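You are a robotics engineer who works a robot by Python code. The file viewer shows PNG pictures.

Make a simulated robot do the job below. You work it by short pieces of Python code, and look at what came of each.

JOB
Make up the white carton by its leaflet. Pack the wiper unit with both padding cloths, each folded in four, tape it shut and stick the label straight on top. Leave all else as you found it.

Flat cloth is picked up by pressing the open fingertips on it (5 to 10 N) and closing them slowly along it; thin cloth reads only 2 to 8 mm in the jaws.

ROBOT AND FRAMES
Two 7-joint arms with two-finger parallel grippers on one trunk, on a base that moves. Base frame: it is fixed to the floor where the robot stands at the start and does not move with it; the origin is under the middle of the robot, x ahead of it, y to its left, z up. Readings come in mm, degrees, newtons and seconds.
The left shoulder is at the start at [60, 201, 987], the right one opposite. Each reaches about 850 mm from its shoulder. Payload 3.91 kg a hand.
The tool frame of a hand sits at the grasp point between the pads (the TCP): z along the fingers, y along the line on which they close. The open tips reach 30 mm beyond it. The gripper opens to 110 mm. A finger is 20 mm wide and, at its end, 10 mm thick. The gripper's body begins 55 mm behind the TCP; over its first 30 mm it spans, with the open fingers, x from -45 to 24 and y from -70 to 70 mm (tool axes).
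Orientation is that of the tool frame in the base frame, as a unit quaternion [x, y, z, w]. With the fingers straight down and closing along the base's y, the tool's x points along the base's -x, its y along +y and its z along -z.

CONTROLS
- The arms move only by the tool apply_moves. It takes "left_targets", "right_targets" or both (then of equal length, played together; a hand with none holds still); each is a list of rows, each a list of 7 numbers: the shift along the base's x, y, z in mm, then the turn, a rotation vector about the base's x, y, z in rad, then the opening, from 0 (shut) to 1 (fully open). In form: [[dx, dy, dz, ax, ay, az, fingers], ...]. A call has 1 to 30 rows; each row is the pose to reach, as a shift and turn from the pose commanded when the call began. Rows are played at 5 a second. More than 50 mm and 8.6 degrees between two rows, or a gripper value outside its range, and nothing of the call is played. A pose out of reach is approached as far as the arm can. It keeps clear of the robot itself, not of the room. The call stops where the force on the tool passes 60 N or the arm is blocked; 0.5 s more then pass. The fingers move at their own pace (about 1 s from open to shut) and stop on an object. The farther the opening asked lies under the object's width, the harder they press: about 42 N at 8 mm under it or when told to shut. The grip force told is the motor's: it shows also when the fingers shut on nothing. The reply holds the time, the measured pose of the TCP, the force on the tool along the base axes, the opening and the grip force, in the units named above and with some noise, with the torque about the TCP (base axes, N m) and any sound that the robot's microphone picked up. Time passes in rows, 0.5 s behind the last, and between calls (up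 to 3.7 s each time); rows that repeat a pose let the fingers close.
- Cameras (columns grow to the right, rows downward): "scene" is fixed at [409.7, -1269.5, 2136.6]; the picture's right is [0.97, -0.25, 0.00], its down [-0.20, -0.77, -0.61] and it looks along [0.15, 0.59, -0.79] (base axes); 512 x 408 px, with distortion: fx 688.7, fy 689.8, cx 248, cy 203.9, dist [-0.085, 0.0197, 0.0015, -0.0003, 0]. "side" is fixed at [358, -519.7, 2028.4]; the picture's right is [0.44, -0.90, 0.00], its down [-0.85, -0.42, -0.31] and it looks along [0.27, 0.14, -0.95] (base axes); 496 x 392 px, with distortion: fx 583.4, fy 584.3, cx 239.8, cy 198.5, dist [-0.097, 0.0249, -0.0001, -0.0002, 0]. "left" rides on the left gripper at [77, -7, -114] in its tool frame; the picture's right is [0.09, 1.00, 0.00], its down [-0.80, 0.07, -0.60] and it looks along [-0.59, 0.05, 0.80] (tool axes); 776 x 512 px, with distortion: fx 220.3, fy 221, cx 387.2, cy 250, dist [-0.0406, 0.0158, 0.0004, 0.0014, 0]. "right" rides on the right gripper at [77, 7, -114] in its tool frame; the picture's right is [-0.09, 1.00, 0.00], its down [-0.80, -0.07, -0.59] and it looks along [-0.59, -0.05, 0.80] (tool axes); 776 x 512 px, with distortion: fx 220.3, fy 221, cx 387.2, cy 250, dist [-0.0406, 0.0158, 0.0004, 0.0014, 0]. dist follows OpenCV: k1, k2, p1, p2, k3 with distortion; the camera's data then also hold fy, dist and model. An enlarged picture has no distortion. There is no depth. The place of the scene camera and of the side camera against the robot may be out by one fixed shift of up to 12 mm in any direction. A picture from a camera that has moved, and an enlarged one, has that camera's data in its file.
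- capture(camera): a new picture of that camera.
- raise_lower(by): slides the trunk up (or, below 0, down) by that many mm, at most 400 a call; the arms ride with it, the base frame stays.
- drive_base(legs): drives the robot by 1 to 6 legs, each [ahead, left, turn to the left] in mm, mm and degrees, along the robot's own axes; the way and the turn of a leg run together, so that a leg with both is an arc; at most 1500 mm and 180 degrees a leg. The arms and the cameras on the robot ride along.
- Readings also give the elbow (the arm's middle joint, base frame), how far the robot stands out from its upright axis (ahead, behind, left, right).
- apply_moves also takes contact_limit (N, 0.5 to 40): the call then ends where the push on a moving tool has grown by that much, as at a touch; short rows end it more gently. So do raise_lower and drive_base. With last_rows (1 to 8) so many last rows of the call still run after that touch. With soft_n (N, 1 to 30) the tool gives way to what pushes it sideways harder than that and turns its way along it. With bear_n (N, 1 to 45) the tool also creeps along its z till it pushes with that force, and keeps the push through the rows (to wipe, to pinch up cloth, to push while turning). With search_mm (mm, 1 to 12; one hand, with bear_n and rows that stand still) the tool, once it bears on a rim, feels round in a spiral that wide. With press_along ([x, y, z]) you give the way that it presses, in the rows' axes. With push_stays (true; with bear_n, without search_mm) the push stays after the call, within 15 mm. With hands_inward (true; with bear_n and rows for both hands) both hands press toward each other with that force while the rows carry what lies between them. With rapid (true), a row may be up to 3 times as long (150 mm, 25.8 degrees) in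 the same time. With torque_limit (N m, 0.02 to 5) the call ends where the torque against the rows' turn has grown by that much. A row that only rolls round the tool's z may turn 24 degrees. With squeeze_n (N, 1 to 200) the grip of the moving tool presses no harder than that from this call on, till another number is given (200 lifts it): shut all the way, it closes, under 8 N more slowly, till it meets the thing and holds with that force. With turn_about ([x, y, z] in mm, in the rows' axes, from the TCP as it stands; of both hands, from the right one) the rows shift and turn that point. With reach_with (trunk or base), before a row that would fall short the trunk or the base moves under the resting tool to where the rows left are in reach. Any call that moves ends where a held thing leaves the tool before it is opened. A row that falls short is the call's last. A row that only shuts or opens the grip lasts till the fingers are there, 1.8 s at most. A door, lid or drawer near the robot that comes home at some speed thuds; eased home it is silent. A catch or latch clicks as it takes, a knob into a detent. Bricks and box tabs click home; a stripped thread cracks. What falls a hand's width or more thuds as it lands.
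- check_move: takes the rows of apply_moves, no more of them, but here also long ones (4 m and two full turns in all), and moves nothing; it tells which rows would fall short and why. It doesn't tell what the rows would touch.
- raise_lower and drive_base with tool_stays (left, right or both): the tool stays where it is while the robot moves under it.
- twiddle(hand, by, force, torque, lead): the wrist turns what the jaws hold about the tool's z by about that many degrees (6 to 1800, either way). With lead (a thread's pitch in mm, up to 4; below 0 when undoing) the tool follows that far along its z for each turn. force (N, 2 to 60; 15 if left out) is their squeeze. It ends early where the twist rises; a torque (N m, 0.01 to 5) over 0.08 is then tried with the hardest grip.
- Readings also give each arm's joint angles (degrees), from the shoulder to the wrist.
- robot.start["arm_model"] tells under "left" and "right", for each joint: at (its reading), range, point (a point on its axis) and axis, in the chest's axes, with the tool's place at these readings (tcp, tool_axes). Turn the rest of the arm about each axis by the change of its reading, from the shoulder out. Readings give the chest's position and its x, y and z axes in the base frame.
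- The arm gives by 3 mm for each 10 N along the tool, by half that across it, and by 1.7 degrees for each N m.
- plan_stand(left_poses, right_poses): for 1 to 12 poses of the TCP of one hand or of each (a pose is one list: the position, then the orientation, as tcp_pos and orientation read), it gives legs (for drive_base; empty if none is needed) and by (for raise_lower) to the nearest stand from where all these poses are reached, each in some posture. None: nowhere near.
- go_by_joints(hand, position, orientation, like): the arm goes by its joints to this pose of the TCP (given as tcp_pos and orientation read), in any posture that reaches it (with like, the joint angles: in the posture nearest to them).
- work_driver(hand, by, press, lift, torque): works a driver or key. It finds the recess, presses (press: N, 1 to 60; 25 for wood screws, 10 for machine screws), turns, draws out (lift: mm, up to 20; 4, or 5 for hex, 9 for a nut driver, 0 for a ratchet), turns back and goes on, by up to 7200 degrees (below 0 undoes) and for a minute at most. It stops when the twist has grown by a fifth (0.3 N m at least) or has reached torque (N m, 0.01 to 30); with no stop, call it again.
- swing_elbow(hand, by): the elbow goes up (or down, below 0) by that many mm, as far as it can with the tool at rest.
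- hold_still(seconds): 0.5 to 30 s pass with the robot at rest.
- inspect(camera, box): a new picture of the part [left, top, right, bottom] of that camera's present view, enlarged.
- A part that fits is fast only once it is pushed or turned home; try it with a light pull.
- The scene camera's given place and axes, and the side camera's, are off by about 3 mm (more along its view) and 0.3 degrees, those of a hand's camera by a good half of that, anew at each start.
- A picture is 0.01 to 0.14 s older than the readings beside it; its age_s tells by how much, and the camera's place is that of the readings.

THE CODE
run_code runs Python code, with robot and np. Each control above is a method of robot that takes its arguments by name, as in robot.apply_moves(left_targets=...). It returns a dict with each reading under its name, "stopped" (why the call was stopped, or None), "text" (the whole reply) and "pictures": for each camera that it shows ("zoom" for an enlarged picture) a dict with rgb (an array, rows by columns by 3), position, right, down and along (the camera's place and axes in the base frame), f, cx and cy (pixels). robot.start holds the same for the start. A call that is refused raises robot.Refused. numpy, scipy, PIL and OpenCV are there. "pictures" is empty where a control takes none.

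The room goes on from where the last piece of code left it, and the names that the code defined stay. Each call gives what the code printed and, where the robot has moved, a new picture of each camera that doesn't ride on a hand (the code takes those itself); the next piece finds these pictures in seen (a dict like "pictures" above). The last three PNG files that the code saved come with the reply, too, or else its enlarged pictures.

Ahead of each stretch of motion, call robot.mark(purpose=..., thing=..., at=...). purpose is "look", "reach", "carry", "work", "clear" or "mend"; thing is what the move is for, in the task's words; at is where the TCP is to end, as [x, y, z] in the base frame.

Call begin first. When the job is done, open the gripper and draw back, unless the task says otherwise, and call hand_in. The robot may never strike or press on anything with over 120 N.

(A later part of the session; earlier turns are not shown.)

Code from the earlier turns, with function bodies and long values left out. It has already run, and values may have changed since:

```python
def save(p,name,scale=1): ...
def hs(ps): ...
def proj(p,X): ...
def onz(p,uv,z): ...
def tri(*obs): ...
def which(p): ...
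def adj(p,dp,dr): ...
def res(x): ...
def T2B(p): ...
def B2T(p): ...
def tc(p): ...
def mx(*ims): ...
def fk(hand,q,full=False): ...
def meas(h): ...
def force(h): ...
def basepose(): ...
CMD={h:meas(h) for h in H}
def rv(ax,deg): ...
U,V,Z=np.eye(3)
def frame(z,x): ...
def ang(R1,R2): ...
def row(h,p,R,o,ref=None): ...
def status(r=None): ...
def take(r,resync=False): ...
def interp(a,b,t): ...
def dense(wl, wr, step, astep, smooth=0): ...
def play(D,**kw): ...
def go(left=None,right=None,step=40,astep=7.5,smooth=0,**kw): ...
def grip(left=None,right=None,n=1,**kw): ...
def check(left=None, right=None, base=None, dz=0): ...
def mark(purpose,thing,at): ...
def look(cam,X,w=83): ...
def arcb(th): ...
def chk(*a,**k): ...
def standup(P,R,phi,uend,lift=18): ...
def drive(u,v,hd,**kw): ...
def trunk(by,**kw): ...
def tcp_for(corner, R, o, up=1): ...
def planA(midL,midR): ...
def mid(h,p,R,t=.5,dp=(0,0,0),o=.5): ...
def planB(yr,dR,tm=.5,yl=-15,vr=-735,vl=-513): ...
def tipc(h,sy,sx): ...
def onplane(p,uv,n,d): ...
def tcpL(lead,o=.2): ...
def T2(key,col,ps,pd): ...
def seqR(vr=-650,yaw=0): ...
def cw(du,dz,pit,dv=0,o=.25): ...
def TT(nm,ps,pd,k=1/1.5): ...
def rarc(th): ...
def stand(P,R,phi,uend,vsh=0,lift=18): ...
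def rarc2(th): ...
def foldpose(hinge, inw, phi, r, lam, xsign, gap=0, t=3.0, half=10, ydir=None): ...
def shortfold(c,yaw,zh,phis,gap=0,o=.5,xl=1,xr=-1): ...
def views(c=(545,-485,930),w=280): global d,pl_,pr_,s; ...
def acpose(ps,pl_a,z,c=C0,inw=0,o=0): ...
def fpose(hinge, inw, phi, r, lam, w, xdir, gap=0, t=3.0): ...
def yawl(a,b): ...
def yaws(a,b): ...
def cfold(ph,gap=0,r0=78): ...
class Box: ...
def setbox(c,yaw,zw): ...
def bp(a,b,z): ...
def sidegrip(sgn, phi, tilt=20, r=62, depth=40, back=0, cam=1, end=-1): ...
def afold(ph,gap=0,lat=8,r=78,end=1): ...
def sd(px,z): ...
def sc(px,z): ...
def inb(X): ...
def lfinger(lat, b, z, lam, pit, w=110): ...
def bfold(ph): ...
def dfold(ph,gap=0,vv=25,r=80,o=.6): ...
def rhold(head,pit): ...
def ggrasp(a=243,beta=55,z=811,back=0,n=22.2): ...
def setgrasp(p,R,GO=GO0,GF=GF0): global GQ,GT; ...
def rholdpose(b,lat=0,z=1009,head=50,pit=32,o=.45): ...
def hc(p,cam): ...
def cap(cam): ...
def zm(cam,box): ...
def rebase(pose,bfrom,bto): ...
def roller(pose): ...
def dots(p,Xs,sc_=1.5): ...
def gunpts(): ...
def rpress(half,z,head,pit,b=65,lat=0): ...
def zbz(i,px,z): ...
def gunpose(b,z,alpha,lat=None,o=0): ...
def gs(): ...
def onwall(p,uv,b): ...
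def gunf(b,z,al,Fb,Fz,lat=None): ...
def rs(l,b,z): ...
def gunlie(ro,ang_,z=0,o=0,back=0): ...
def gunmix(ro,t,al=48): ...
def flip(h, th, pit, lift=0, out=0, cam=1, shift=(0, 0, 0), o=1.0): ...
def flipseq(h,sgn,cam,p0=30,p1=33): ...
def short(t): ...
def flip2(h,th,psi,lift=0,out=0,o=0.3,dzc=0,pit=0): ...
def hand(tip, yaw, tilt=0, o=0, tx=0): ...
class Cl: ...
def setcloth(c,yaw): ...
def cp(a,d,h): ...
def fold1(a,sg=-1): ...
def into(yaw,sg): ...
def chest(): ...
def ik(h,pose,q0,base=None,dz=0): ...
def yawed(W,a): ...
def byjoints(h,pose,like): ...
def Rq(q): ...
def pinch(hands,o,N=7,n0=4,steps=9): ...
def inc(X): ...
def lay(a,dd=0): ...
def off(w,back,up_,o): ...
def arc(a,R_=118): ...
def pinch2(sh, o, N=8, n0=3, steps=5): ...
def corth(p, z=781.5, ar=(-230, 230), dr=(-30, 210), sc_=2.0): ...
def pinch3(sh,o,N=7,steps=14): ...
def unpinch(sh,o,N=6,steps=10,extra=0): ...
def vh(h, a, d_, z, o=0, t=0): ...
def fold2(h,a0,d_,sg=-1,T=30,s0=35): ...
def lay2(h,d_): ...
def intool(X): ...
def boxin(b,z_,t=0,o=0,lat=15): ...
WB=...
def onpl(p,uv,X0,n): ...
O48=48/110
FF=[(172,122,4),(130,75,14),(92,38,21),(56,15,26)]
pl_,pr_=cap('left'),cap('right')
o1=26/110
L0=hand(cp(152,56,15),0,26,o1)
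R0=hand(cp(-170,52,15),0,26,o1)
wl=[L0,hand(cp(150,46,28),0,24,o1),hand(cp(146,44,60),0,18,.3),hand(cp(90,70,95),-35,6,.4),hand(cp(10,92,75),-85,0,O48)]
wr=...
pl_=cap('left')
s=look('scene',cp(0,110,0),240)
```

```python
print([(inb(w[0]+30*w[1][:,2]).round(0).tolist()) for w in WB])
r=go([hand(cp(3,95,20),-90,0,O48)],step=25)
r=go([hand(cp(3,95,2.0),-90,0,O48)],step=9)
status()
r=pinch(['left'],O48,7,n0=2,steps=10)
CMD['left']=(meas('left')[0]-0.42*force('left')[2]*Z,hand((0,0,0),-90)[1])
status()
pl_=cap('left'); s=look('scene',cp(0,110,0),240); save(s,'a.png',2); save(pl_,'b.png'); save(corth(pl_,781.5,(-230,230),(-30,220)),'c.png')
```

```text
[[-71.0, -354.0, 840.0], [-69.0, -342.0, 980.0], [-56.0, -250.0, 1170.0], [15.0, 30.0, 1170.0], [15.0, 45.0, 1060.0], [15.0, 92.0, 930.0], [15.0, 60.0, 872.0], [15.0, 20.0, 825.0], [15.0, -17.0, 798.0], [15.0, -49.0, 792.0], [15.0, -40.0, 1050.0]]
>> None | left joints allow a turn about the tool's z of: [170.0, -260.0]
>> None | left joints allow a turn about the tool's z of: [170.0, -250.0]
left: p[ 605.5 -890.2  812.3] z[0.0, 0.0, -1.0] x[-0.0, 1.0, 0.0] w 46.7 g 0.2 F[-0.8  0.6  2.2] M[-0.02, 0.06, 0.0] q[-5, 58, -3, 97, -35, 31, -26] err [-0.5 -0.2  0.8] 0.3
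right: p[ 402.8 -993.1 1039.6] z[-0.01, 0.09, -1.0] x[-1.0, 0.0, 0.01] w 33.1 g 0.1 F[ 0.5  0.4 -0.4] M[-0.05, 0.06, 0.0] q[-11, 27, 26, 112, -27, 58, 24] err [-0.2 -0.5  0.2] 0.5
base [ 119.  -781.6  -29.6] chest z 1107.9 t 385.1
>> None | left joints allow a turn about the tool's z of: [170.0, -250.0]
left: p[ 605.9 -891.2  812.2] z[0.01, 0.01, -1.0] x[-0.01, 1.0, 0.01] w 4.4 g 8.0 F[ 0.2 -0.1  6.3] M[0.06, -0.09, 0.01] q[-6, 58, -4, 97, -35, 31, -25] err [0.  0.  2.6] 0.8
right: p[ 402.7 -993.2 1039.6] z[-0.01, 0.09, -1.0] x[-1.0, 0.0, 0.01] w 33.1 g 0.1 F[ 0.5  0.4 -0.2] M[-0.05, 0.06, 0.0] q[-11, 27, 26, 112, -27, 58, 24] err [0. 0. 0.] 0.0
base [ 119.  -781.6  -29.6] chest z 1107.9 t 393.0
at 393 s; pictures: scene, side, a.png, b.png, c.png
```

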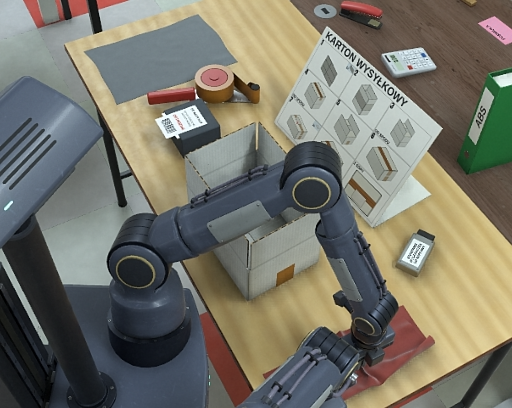

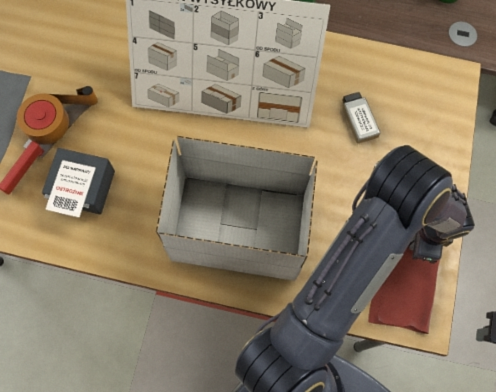

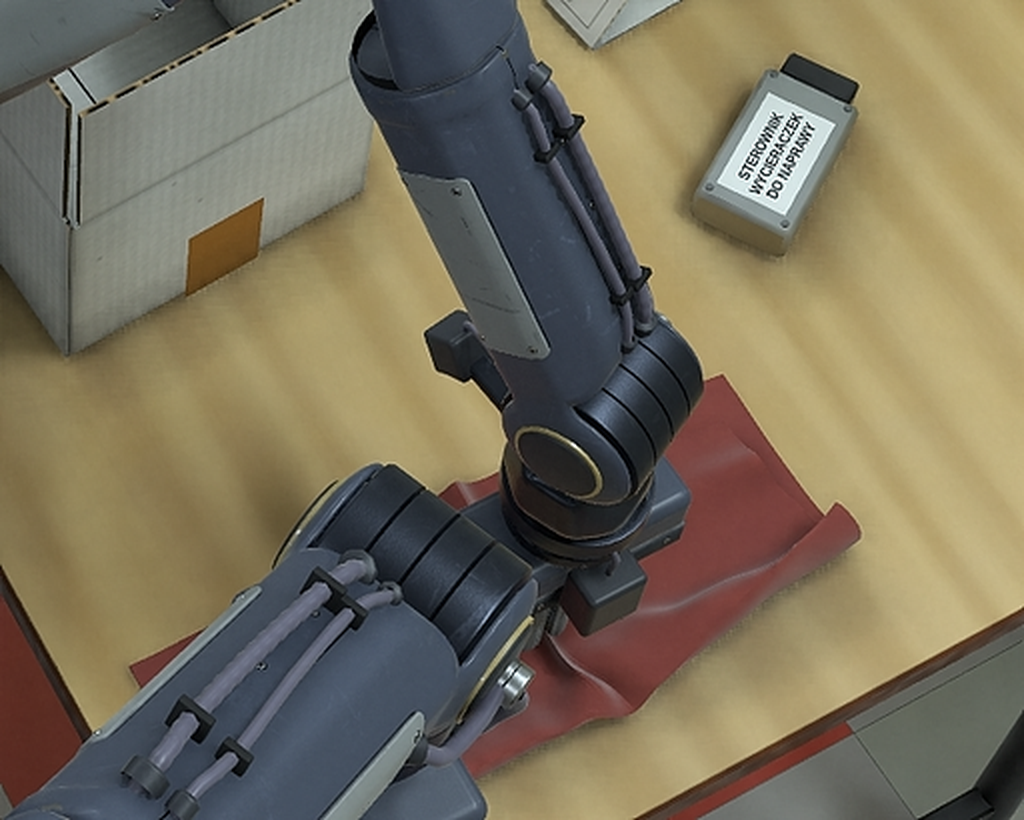

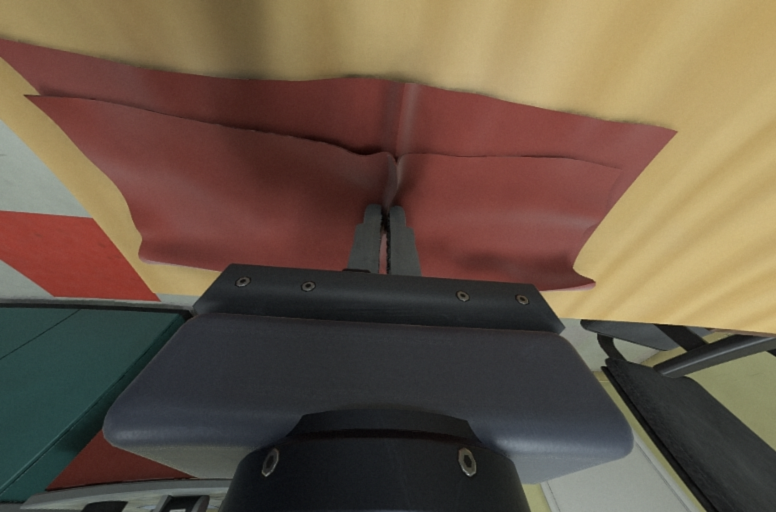

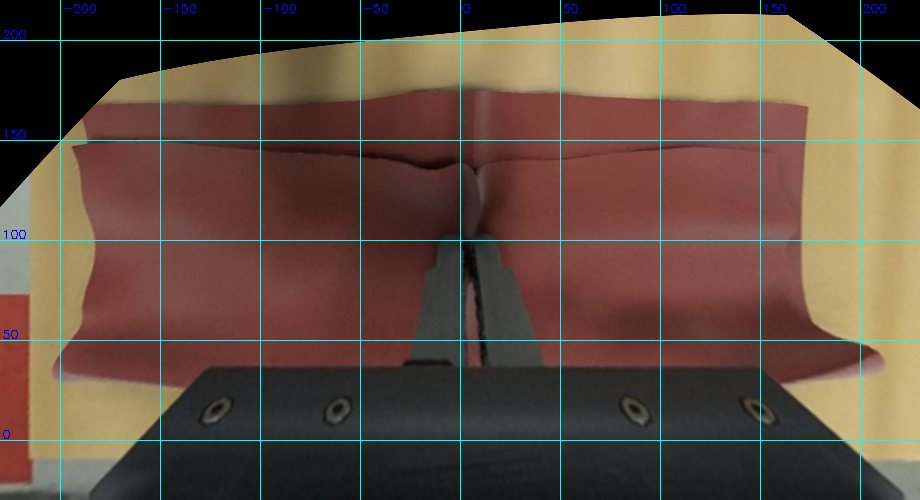

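```python
r=take(robot.hold_still(seconds=0.6),True)
status()
z3=zm('left',[300,60,480,260]); save(z3,'a.png')
pl_=cap('left'); save(corth(pl_,781.5,(-230,230),(-30,220)),'c.png')
```

```text
left: p[ 605.9 -891.2  812.2] z[0.01, 0.01, -1.0] x[-0.01, 1.0, 0.01] w 4.4 g 8.8 F[ 0.1 -0.   6.3] M[0.06, -0.1, 0.0] q[-6, 58, -4, 97, -35, 31, -25] err [0. 0. 0.] 0.0
right: p[ 402.7 -993.2 1039.6] z[-0.01, 0.09, -1.0] x[-1.0, 0.0, 0.01] w 33.1 g 0.0 F[ 0.3  0.3 -0.1] M[-0.04, 0.02, 0.0] q[-11, 27, 26, 112, -27, 58, 24] err [0. 0. 0.] 0.0
base [ 119.  -781.6  -29.6] chest z 1107.9 t 393.6
at 394 s; pictures: scene, side, a.png, c.png
```

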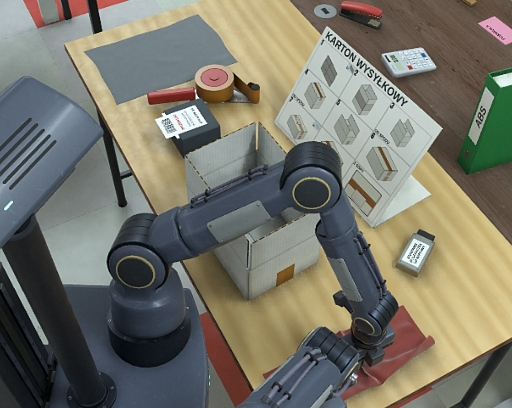

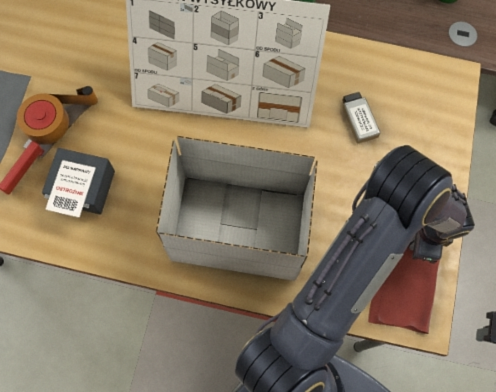

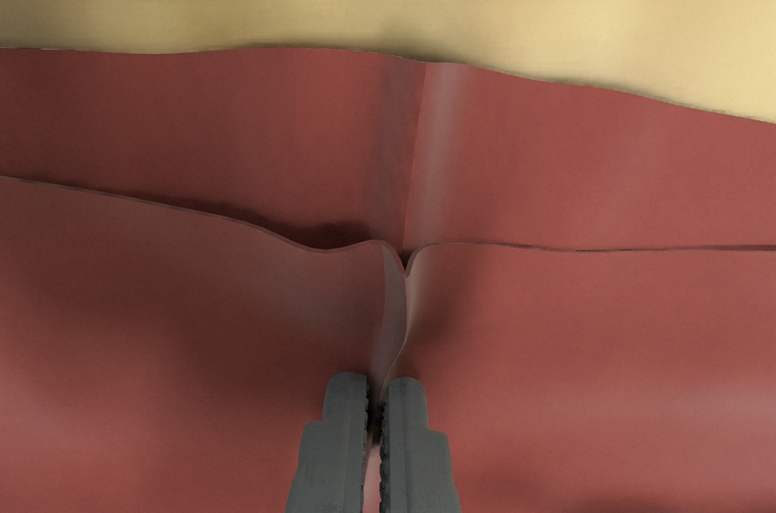

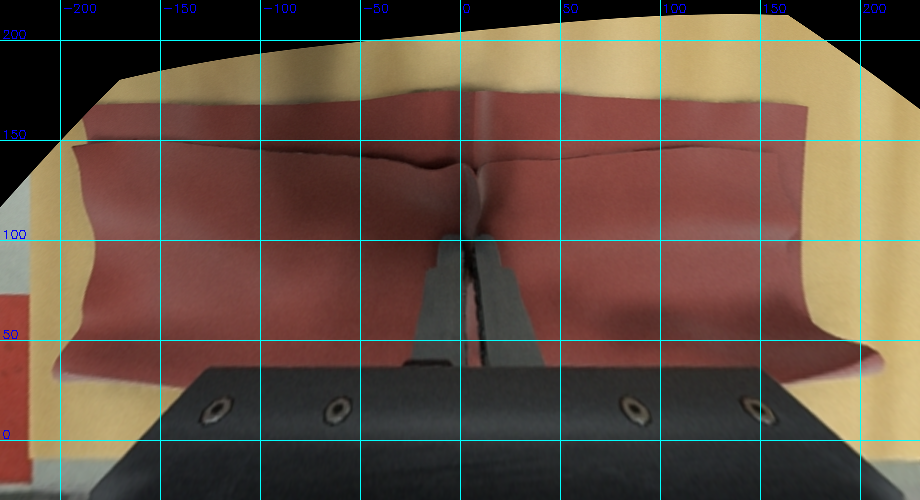

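```python
r=take(robot.apply_moves(left_targets=[[0,0,0,0,0,0,0]]*2),True)
status(); print(r['text'][:1500])
```

```text
>> None | left joints allow a turn about the tool's z of: [170.0, -250.0]
left: p[ 605.9 -891.2  812.2] z[0.01, 0.01, -1.0] x[-0.01, 1.0, 0.01] w 4.4 g 8.7 F[ 0.1 -0.   6.4] M[0.05, -0.1, 0.01] q[-6, 58, -4, 97, -35, 31, -25] err [0. 0. 0.] 0.0
right: p[ 402.7 -993.2 1039.6] z[-0.01, 0.09, -1.0] x[-1.0, 0.0, 0.01] w 33.1 g 0.1 F[ 0.6  0.4 -0.2] M[-0.05, 0.07, 0.01] q[-11, 27, 26, 112, -27, 58, 24] err [0. 0. 0.] 0.0
base [ 119.  -781.6  -29.6] chest z 1107.9 t 394.1
t: 394.1
left_tcp_pos: [792.8, -730.0, 812.2]
left_orientation: [0.618, 0.786, 0.005, -0.001]
left_ft_force: [0.1, 0.0, 6.4]
left_mean force: [0.19, -0.07, 6.39]
left_wrist_torque: [0.07, -0.09, 0.01]
left_width: 4.4
left_grip_force: 8.7
left_joint angles: [-5.6, 58.1, -3.6, 96.7, -35.3, 31.2, -25.3]
left_elbow: [687.0, -607.0, 1285.0]
right_tcp_pos: [618.1, -875.5, 1039.6]
right_orientation: [-0.112, 0.993, 0.045, -0.008]
right_ft_force: [0.5, 0.5, -0.2]
right_mean force: [0.42, 0.38, -0.15]
right_wrist_torque: [-0.07, 0.06, 0.01]
right_width: 33.1
right_grip_force: 0.1
right_joint angles: [-10.6, 26.7, 25.6, 112.5, -26.7, 57.9, 23.6]
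right_elbow: [413.0, -1064.0, 1401.0]
left joints allow a turn about the tool's z of: [170.0, -250.0]
trunk travel left (down, up): [-552.0, 38.0]
robot x, y, heading: [293.7, -734.0, -16.5]
stands out: [540.0, 290.0, 300.0, 350.0]
chest position: [291.0, -738.3, 1107.9]
chest axes: [[0.9605, -0.2784, -0.0018], [0.2784, 0.9605, 0.0], [0.0017, -0.0005, 1.0]]
at 394 s; pictures: scene, side
```

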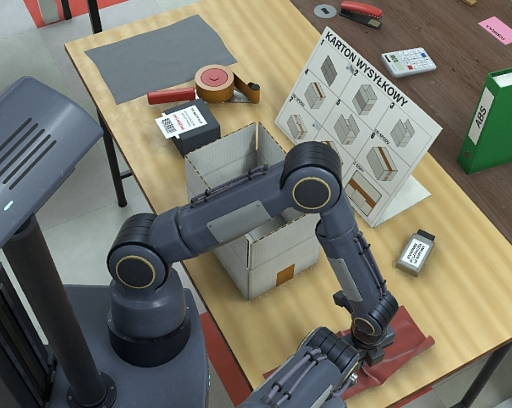

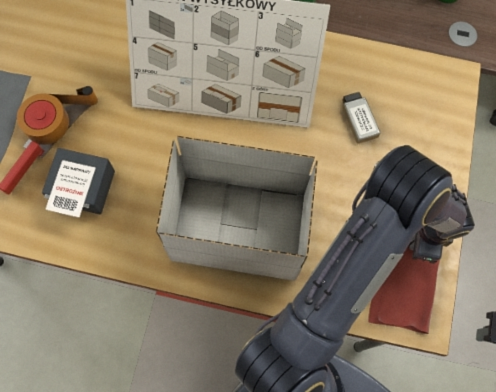

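```python
mark('carry','red padding cloth',boxin(-45,798,9)[0])
r=go([hand(cp(3,97,30),-90),hand(cp(0,115,215),-90)],step=28,smooth=1)
status()
pl_=cap('left'); s=look('scene',cp(0,110,110),240); save(s,'a.png',2); save(pl_,'b.png'); pr_=cap('right'); save(pr_,'c.png')
```

```text
>> None | left joints allow a turn about the tool's z of: [150.0, -270.0]
left: p[ 602.2 -869.2 1021.7] z[-0.0, -0.01, -1.0] x[0.01, 1.0, -0.01] w 2.1 g 42.3 F[-0.3  0.3  0.3] M[-0.03, -0.04, -0.01] q[-6, 30, 5, 99, -26, 58, -35] err [-0.8  0.8 -2.8] 0.5
right: p[ 403.  -993.  1039.6] z[-0.01, 0.09, -1.0] x[-1.0, 0.0, 0.01] w 33.1 g 0.0 F[0.4 0.5 0.1] M[-0.06, 0.05, 0.01] q[-11, 27, 26, 112, -27, 58, 24] err [0.2 0.1 0. ] 0.1
base [ 119.  -781.6  -29.6] chest z 1107.9 t 396.2
at 398 s; pictures: scene, side, a.png, b.png, c.png
```

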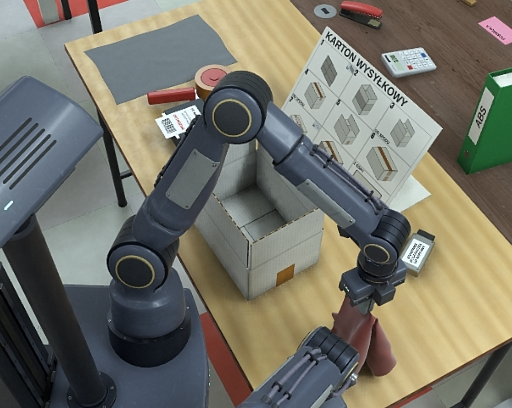

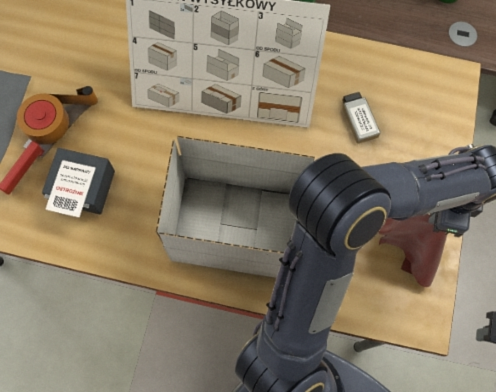

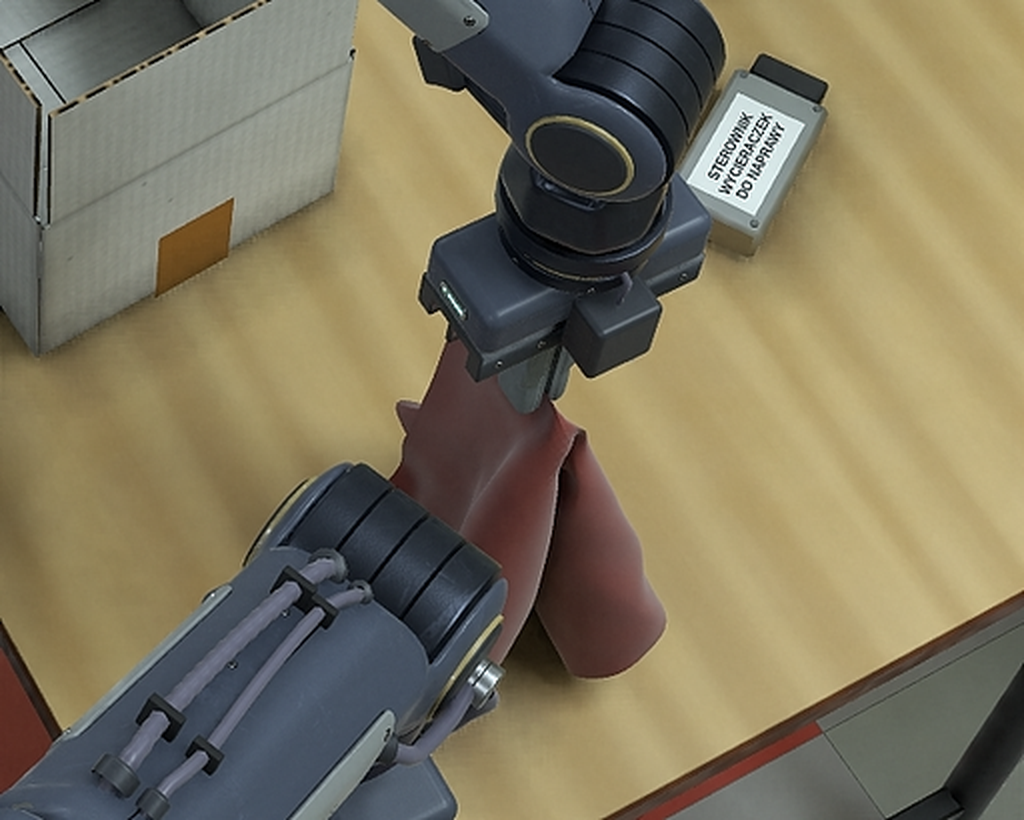

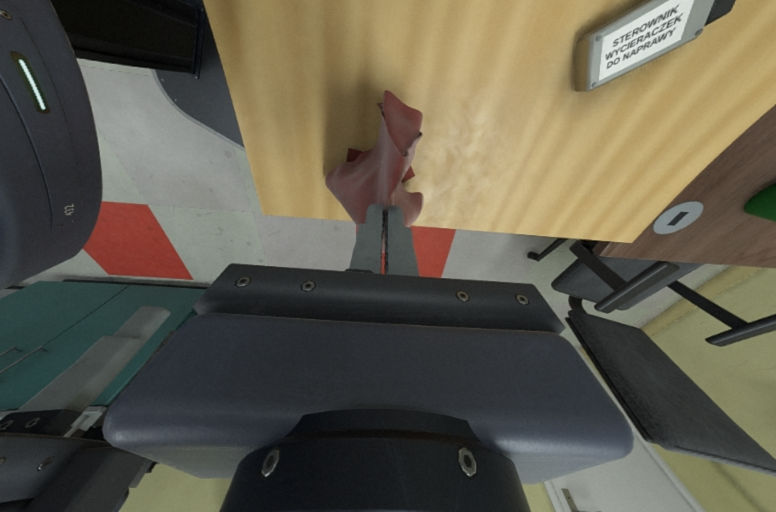

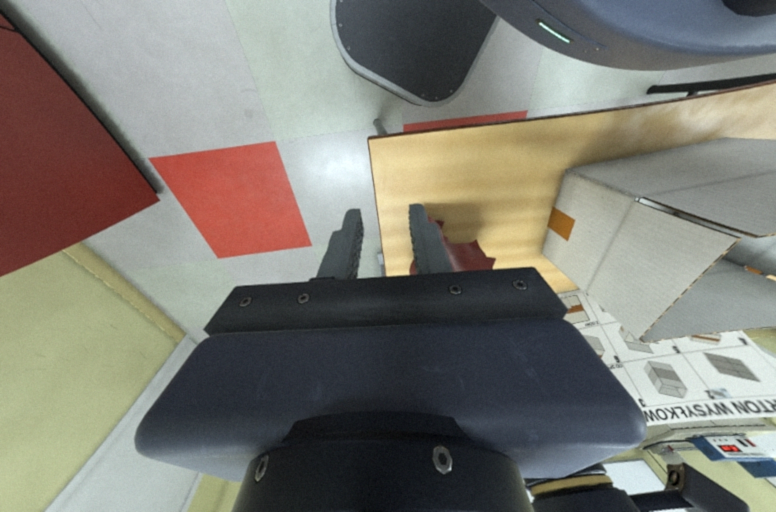

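```python
z1=look('scene',cp(0,110,110),130); z2=look('side',cp(0,110,110),130); save(hs([z1,z2]),'a.png',1.5)
z3=zm('left',[290,70,480,250]); z4=zm('right',[390,190,530,290]); save(hs([z3,z4]),'b.png')
```

```text
at 398 s; pictures: a.png, b.png
```

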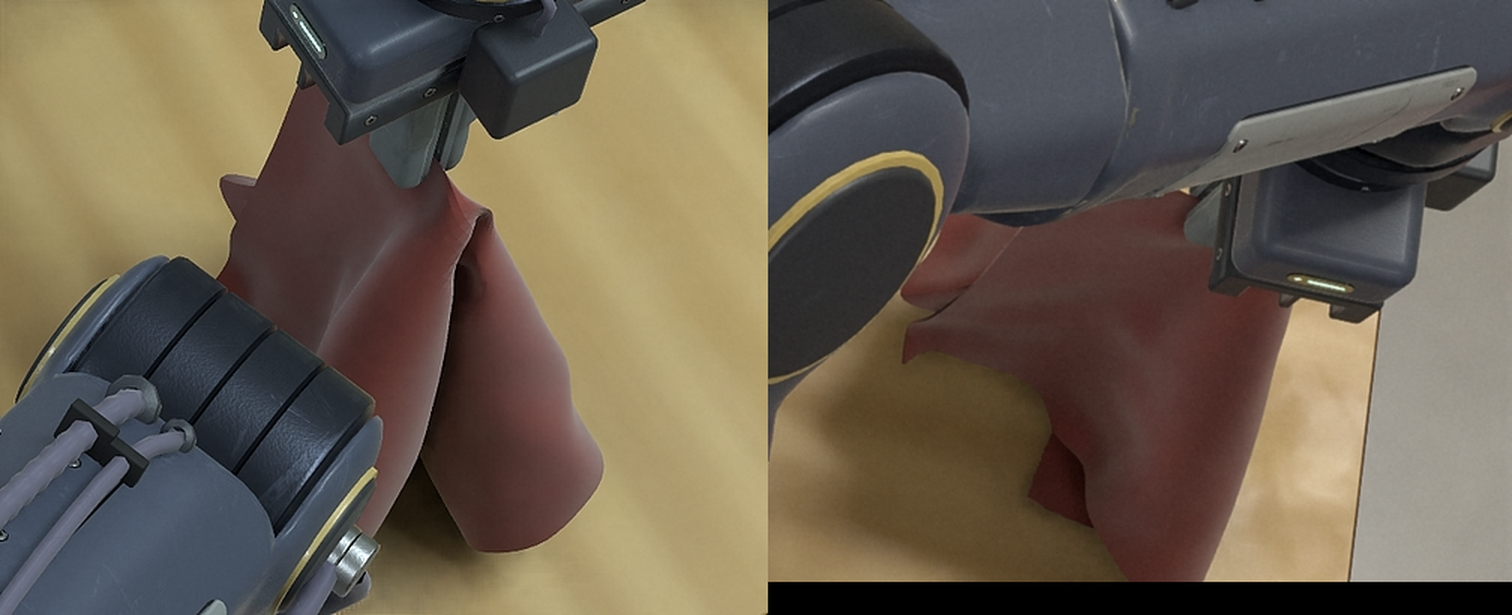

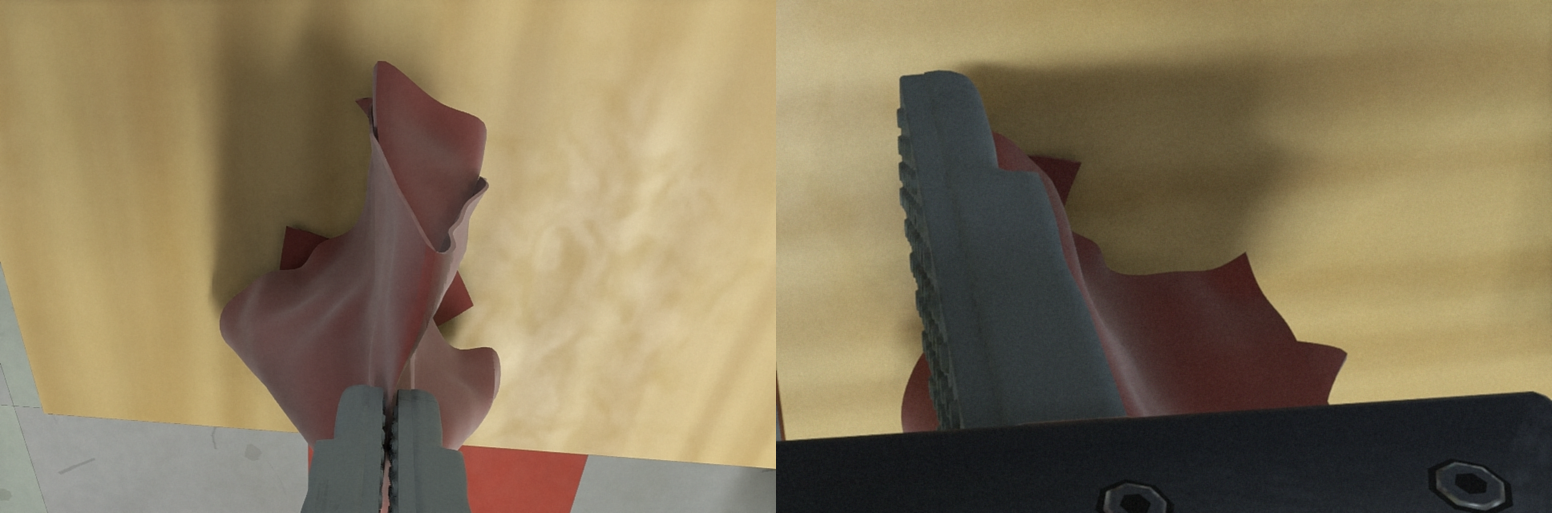

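```python
def T3(*obs):
    X,e=tri(*obs); return inc(X).tolist(),e
S2=lambda x,y:((x-768)/1.5,y/1.5)
S1=lambda x,y:(x/1.5,y/1.5)
print('near corner',T3((z3,(357,99)),(z4,(471,253)),(z2,S2(903,362))))
print('far a',T3((z3,(378,62)),(z4,(569,352)),(z2,S2(903,292))))
print('far a scene',T3((z3,(378,62)),(z4,(569,352)),(z1,S1(222,180))))
print('near low corner',T3((z3,(287,227)),(z4,(304,162)),(z2,S2(1029,496))))
print('far low corner',inc(onz(z3,(472,305),781)))
print('far tube',T3((z3,(497,360)),(z1,S1(603,465))))
print('apex crease',inc(onpl(z1,S1(485,212),cp(0,0,0),U)))
print('edge mid',inc(onpl(z3,(443,250),cp(10,0,0),U)))
```

```text
near corner ([-22.2, 175.6, 29.0], [1.7, 1.8, 1.9])
far a ([-11.9, 189.8, 82.3], [1.3, 2.0, 2.0])
far a scene ([-11.3, 190.4, 79.5], [0.5, 2.1, 2.0])
near low corner ([-57.6, 115.2, 4.7], [1.3, 1.9, 1.7])
far low corner [48.5 81.6  1.5]
far tube ([68.8, 54.7, 16.4], [3.1, 3.1])
apex crease [  0.   78.7 227.8]
edge mid [ 10.  157.  203.6]
at 398 s; pictures: none, as the robot has not moved
```

```python
W1=[hand(cp(0,125,280),-90),hand(cp(0,190,300),-90),hand(cp(0,255,295),-90)]
W2=[hand(cp(0,d_,h_),-90) for d_,h_ in ((245,250),(180,180),(90,90),(10,28))]
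print(chk(W1+W2))
mark('mend','red padding cloth',W2[-1][0])
r=go(W1,step=28,smooth=2)
status()
z1=look('scene',cp(0,255,150),170); z2=look('side',cp(0,255,150),170); save(hs([z1,z2]),'a.png',1.5)
z3=zm('left',[290,70,480,250]); z4=cap('right'); save(hs([z3,z4]),'b.png')
```

```text
every row is in reach
>> None | left joints allow a turn about the tool's z of: [120.0, -230.0]
left: p[ 602.8 -728.5 1100.7] z[-0.0, -0.01, -1.0] x[0.01, 1.0, -0.01] w 2.1 g 42.5 F[0.  0.2 0.2] M[-0.01, 0.01, 0.0] q[4, 8, 2, 104, -22, 68, -55] err [-0.2  1.5 -3.8] 0.5
right: p[ 403.  -992.7 1039.6] z[-0.01, 0.09, -1.0] x[-1.0, 0.0, 0.01] w 33.1 g 0.1 F[ 0.4  0.4 -0.2] M[-0.04, 0.05, 0.01] q[-10, 27, 26, 112, -27, 58, 24] err [0.3 0.4 0. ] 0.1
base [ 119.  -781.6  -29.6] chest z 1107.9 t 400.3
at 403 s; pictures: scene, side, a.png, b.png
```

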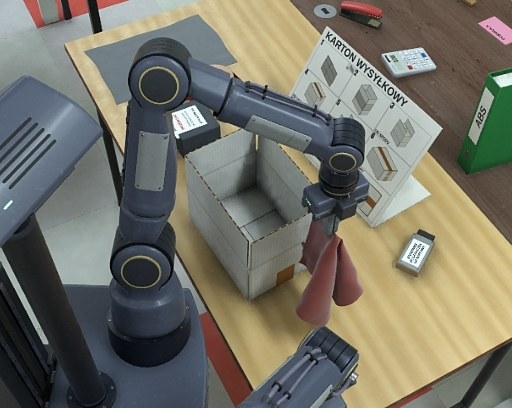

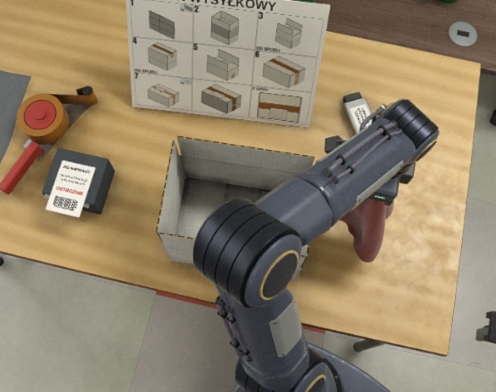

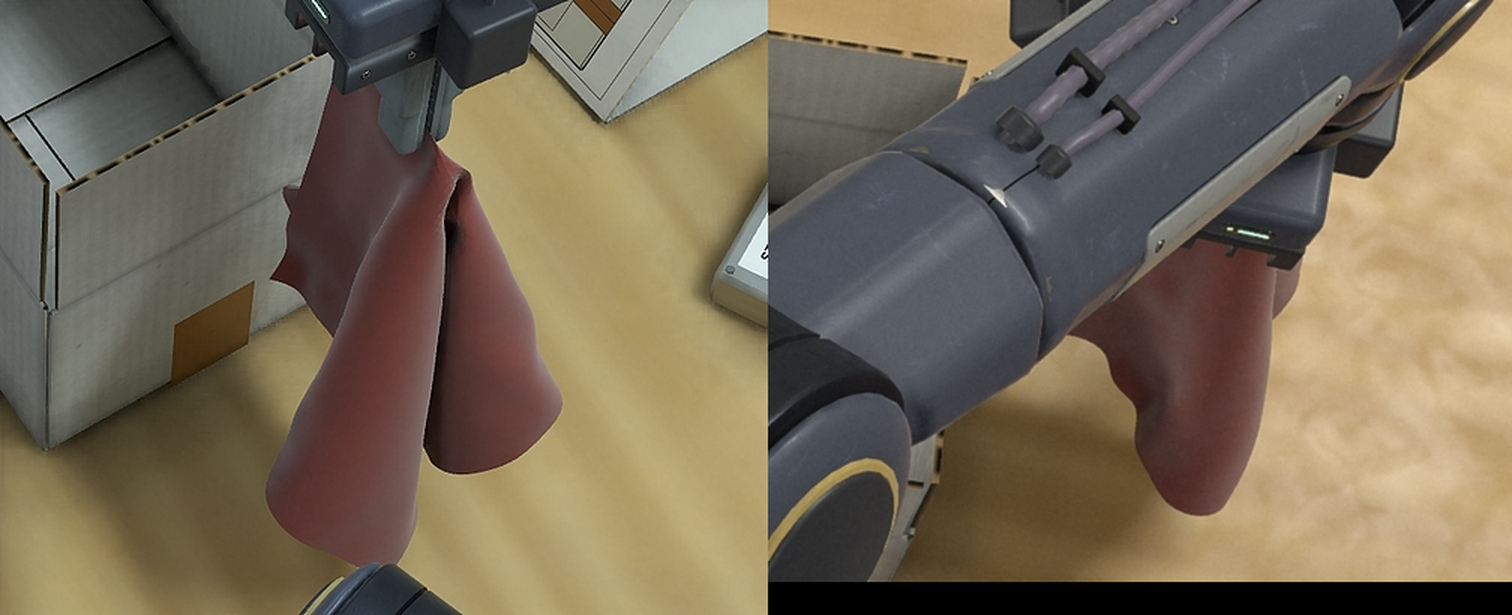

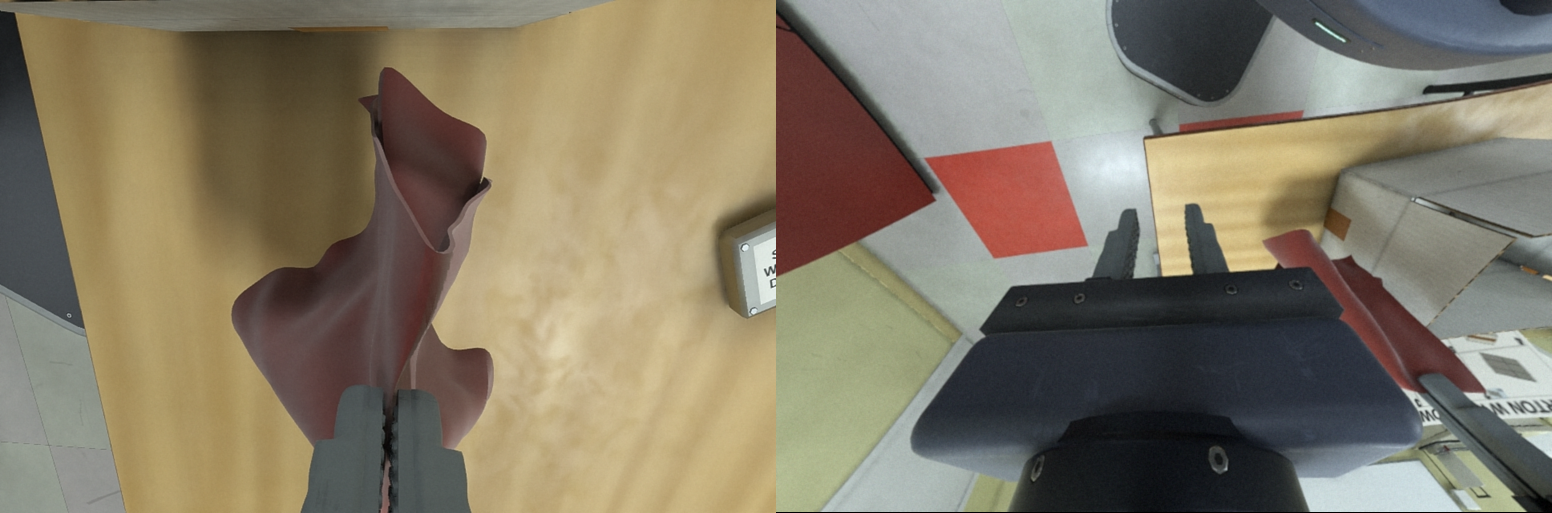

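```python
r=go(W2,step=25,smooth=2)
status()
s=look('scene',cp(0,130,0),240); save(s,'a.png',2); save(corth(s,781.5,(-230,230),(-30,320)),'b.png')
pl_=cap('left'); d=look('side',cp(0,150,0),240); save(hs([pl_,d]),'c.png')
```

```text
>> None | left joints allow a turn about the tool's z of: [170.0, -210.0]
left: p[ 602.5 -974.1  834.2] z[-0.0, -0.0, -1.0] x[0.01, 1.0, -0.0] w 2.1 g 42.5 F[0.2 0.5 0.4] M[-0.0, 0.03, 0.0] q[-12, 62, 0, 85, -30, 41, -25] err [-0.5  0.9 -3.3] 0.4
right: p[ 402.7 -993.3 1039.6] z[-0.01, 0.09, -1.0] x[-1.0, 0.0, 0.01] w 33.1 g 0.1 F[0.7 0.7 0.5] M[-0.08, 0.08, 0.02] q[-11, 27, 26, 112, -27, 58, 24] err [-0.  -0.1  0. ] 0.0
base [ 119.  -781.7  -29.6] chest z 1107.9 t 406.2
at 406 s; pictures: scene, side, a.png, b.png, c.png
```

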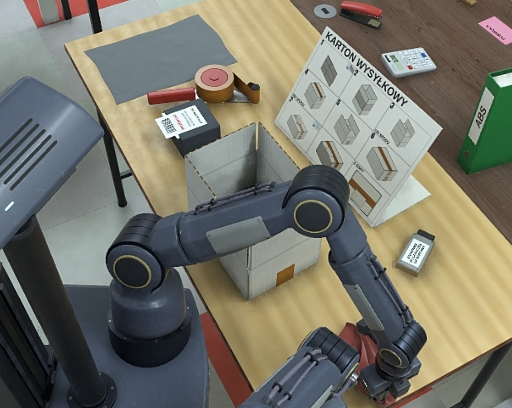

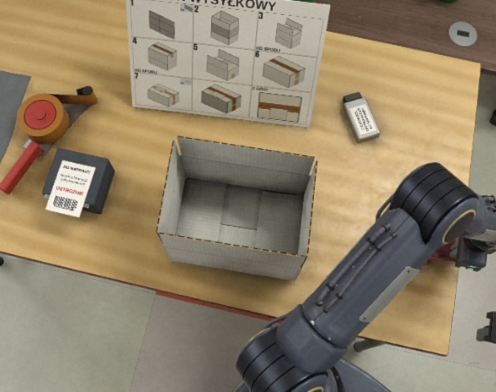

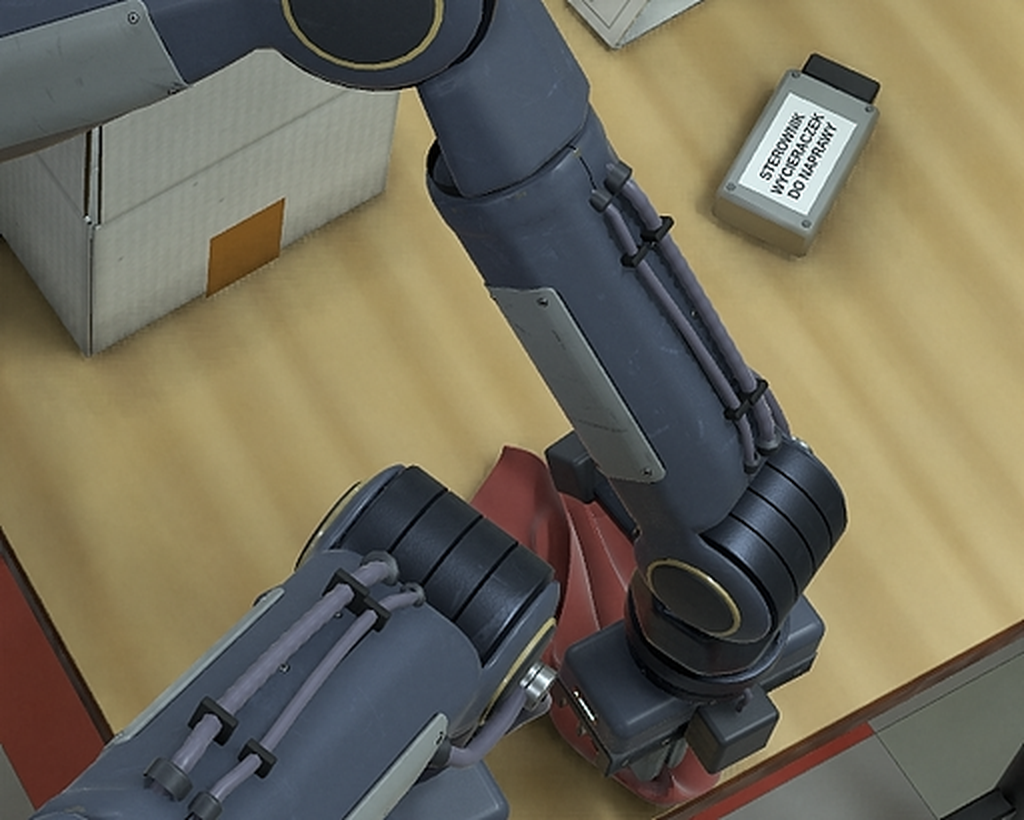

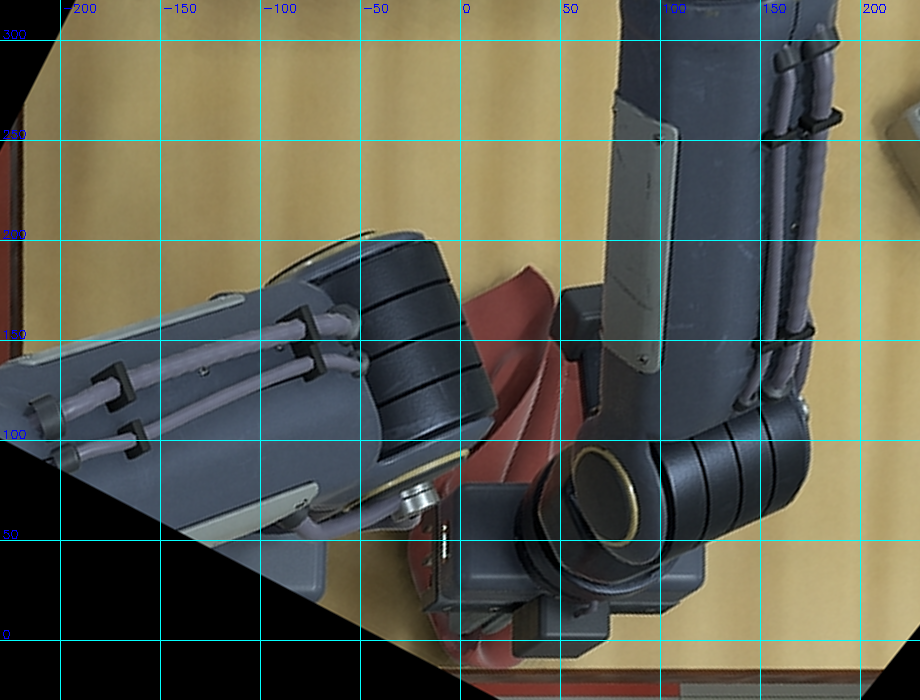

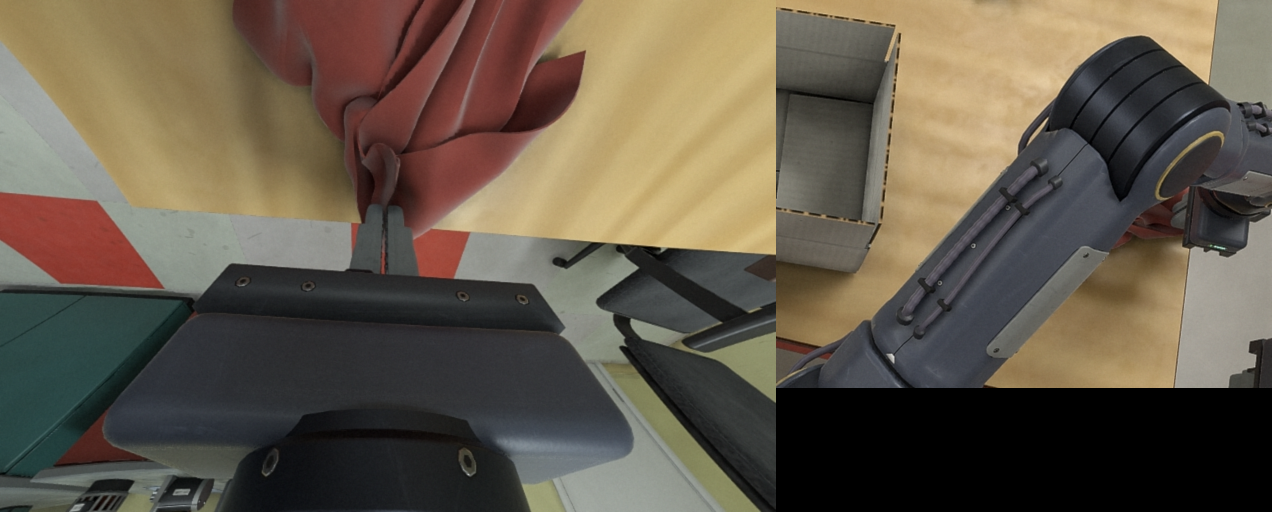

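```python
r=go([hand(cp(0,10,26),-90,0,.3)])
r=go([hand(cp(0,12,70),-90,0,.35),hand(cp(25,60,150),-90,0,O48)],step=30,smooth=1)
status()
pl_=cap('left'); z3=zm('left',[230,0,560,220]); save(z3,'a.png',1.4); save(corth(z3,785,(-130,170),(-30,230),3),'b.png')
s=look('scene',cp(0,100,0),150); d=look('side',cp(0,100,0),150); save(hs([s,d]),'c.png',1.4)
```

```text
>> None | left joints allow a turn about the tool's z of: [170.0, -210.0]
>> None | left joints allow a turn about the tool's z of: [160.0, -260.0]
left: p[ 627.8 -924.2  956.1] z[-0.0, -0.0, -1.0] x[0.01, 1.0, -0.0] w 48.1 g 0.2 F[-0.5  0.2  0.5] M[-0.02, -0.07, -0.01] q[-9, 44, 3, 89, -27, 53, -33] err [-0.2  0.8 -3.4] 0.6
right: p[ 402.9 -993.1 1039.5] z[-0.01, 0.09, -1.0] x[-1.0, 0.0, 0.01] w 33.1 g 0.2 F[0.7 0.2 0.1] M[-0.03, 0.07, 0.01] q[-11, 27, 26, 112, -27, 58, 24] err [ 0.2  0.1 -0.1] 0.0
base [ 119.  -781.6  -29.6] chest z 1107.9 t 408.6
at 409 s; pictures: scene, side, a.png, b.png, c.png
```

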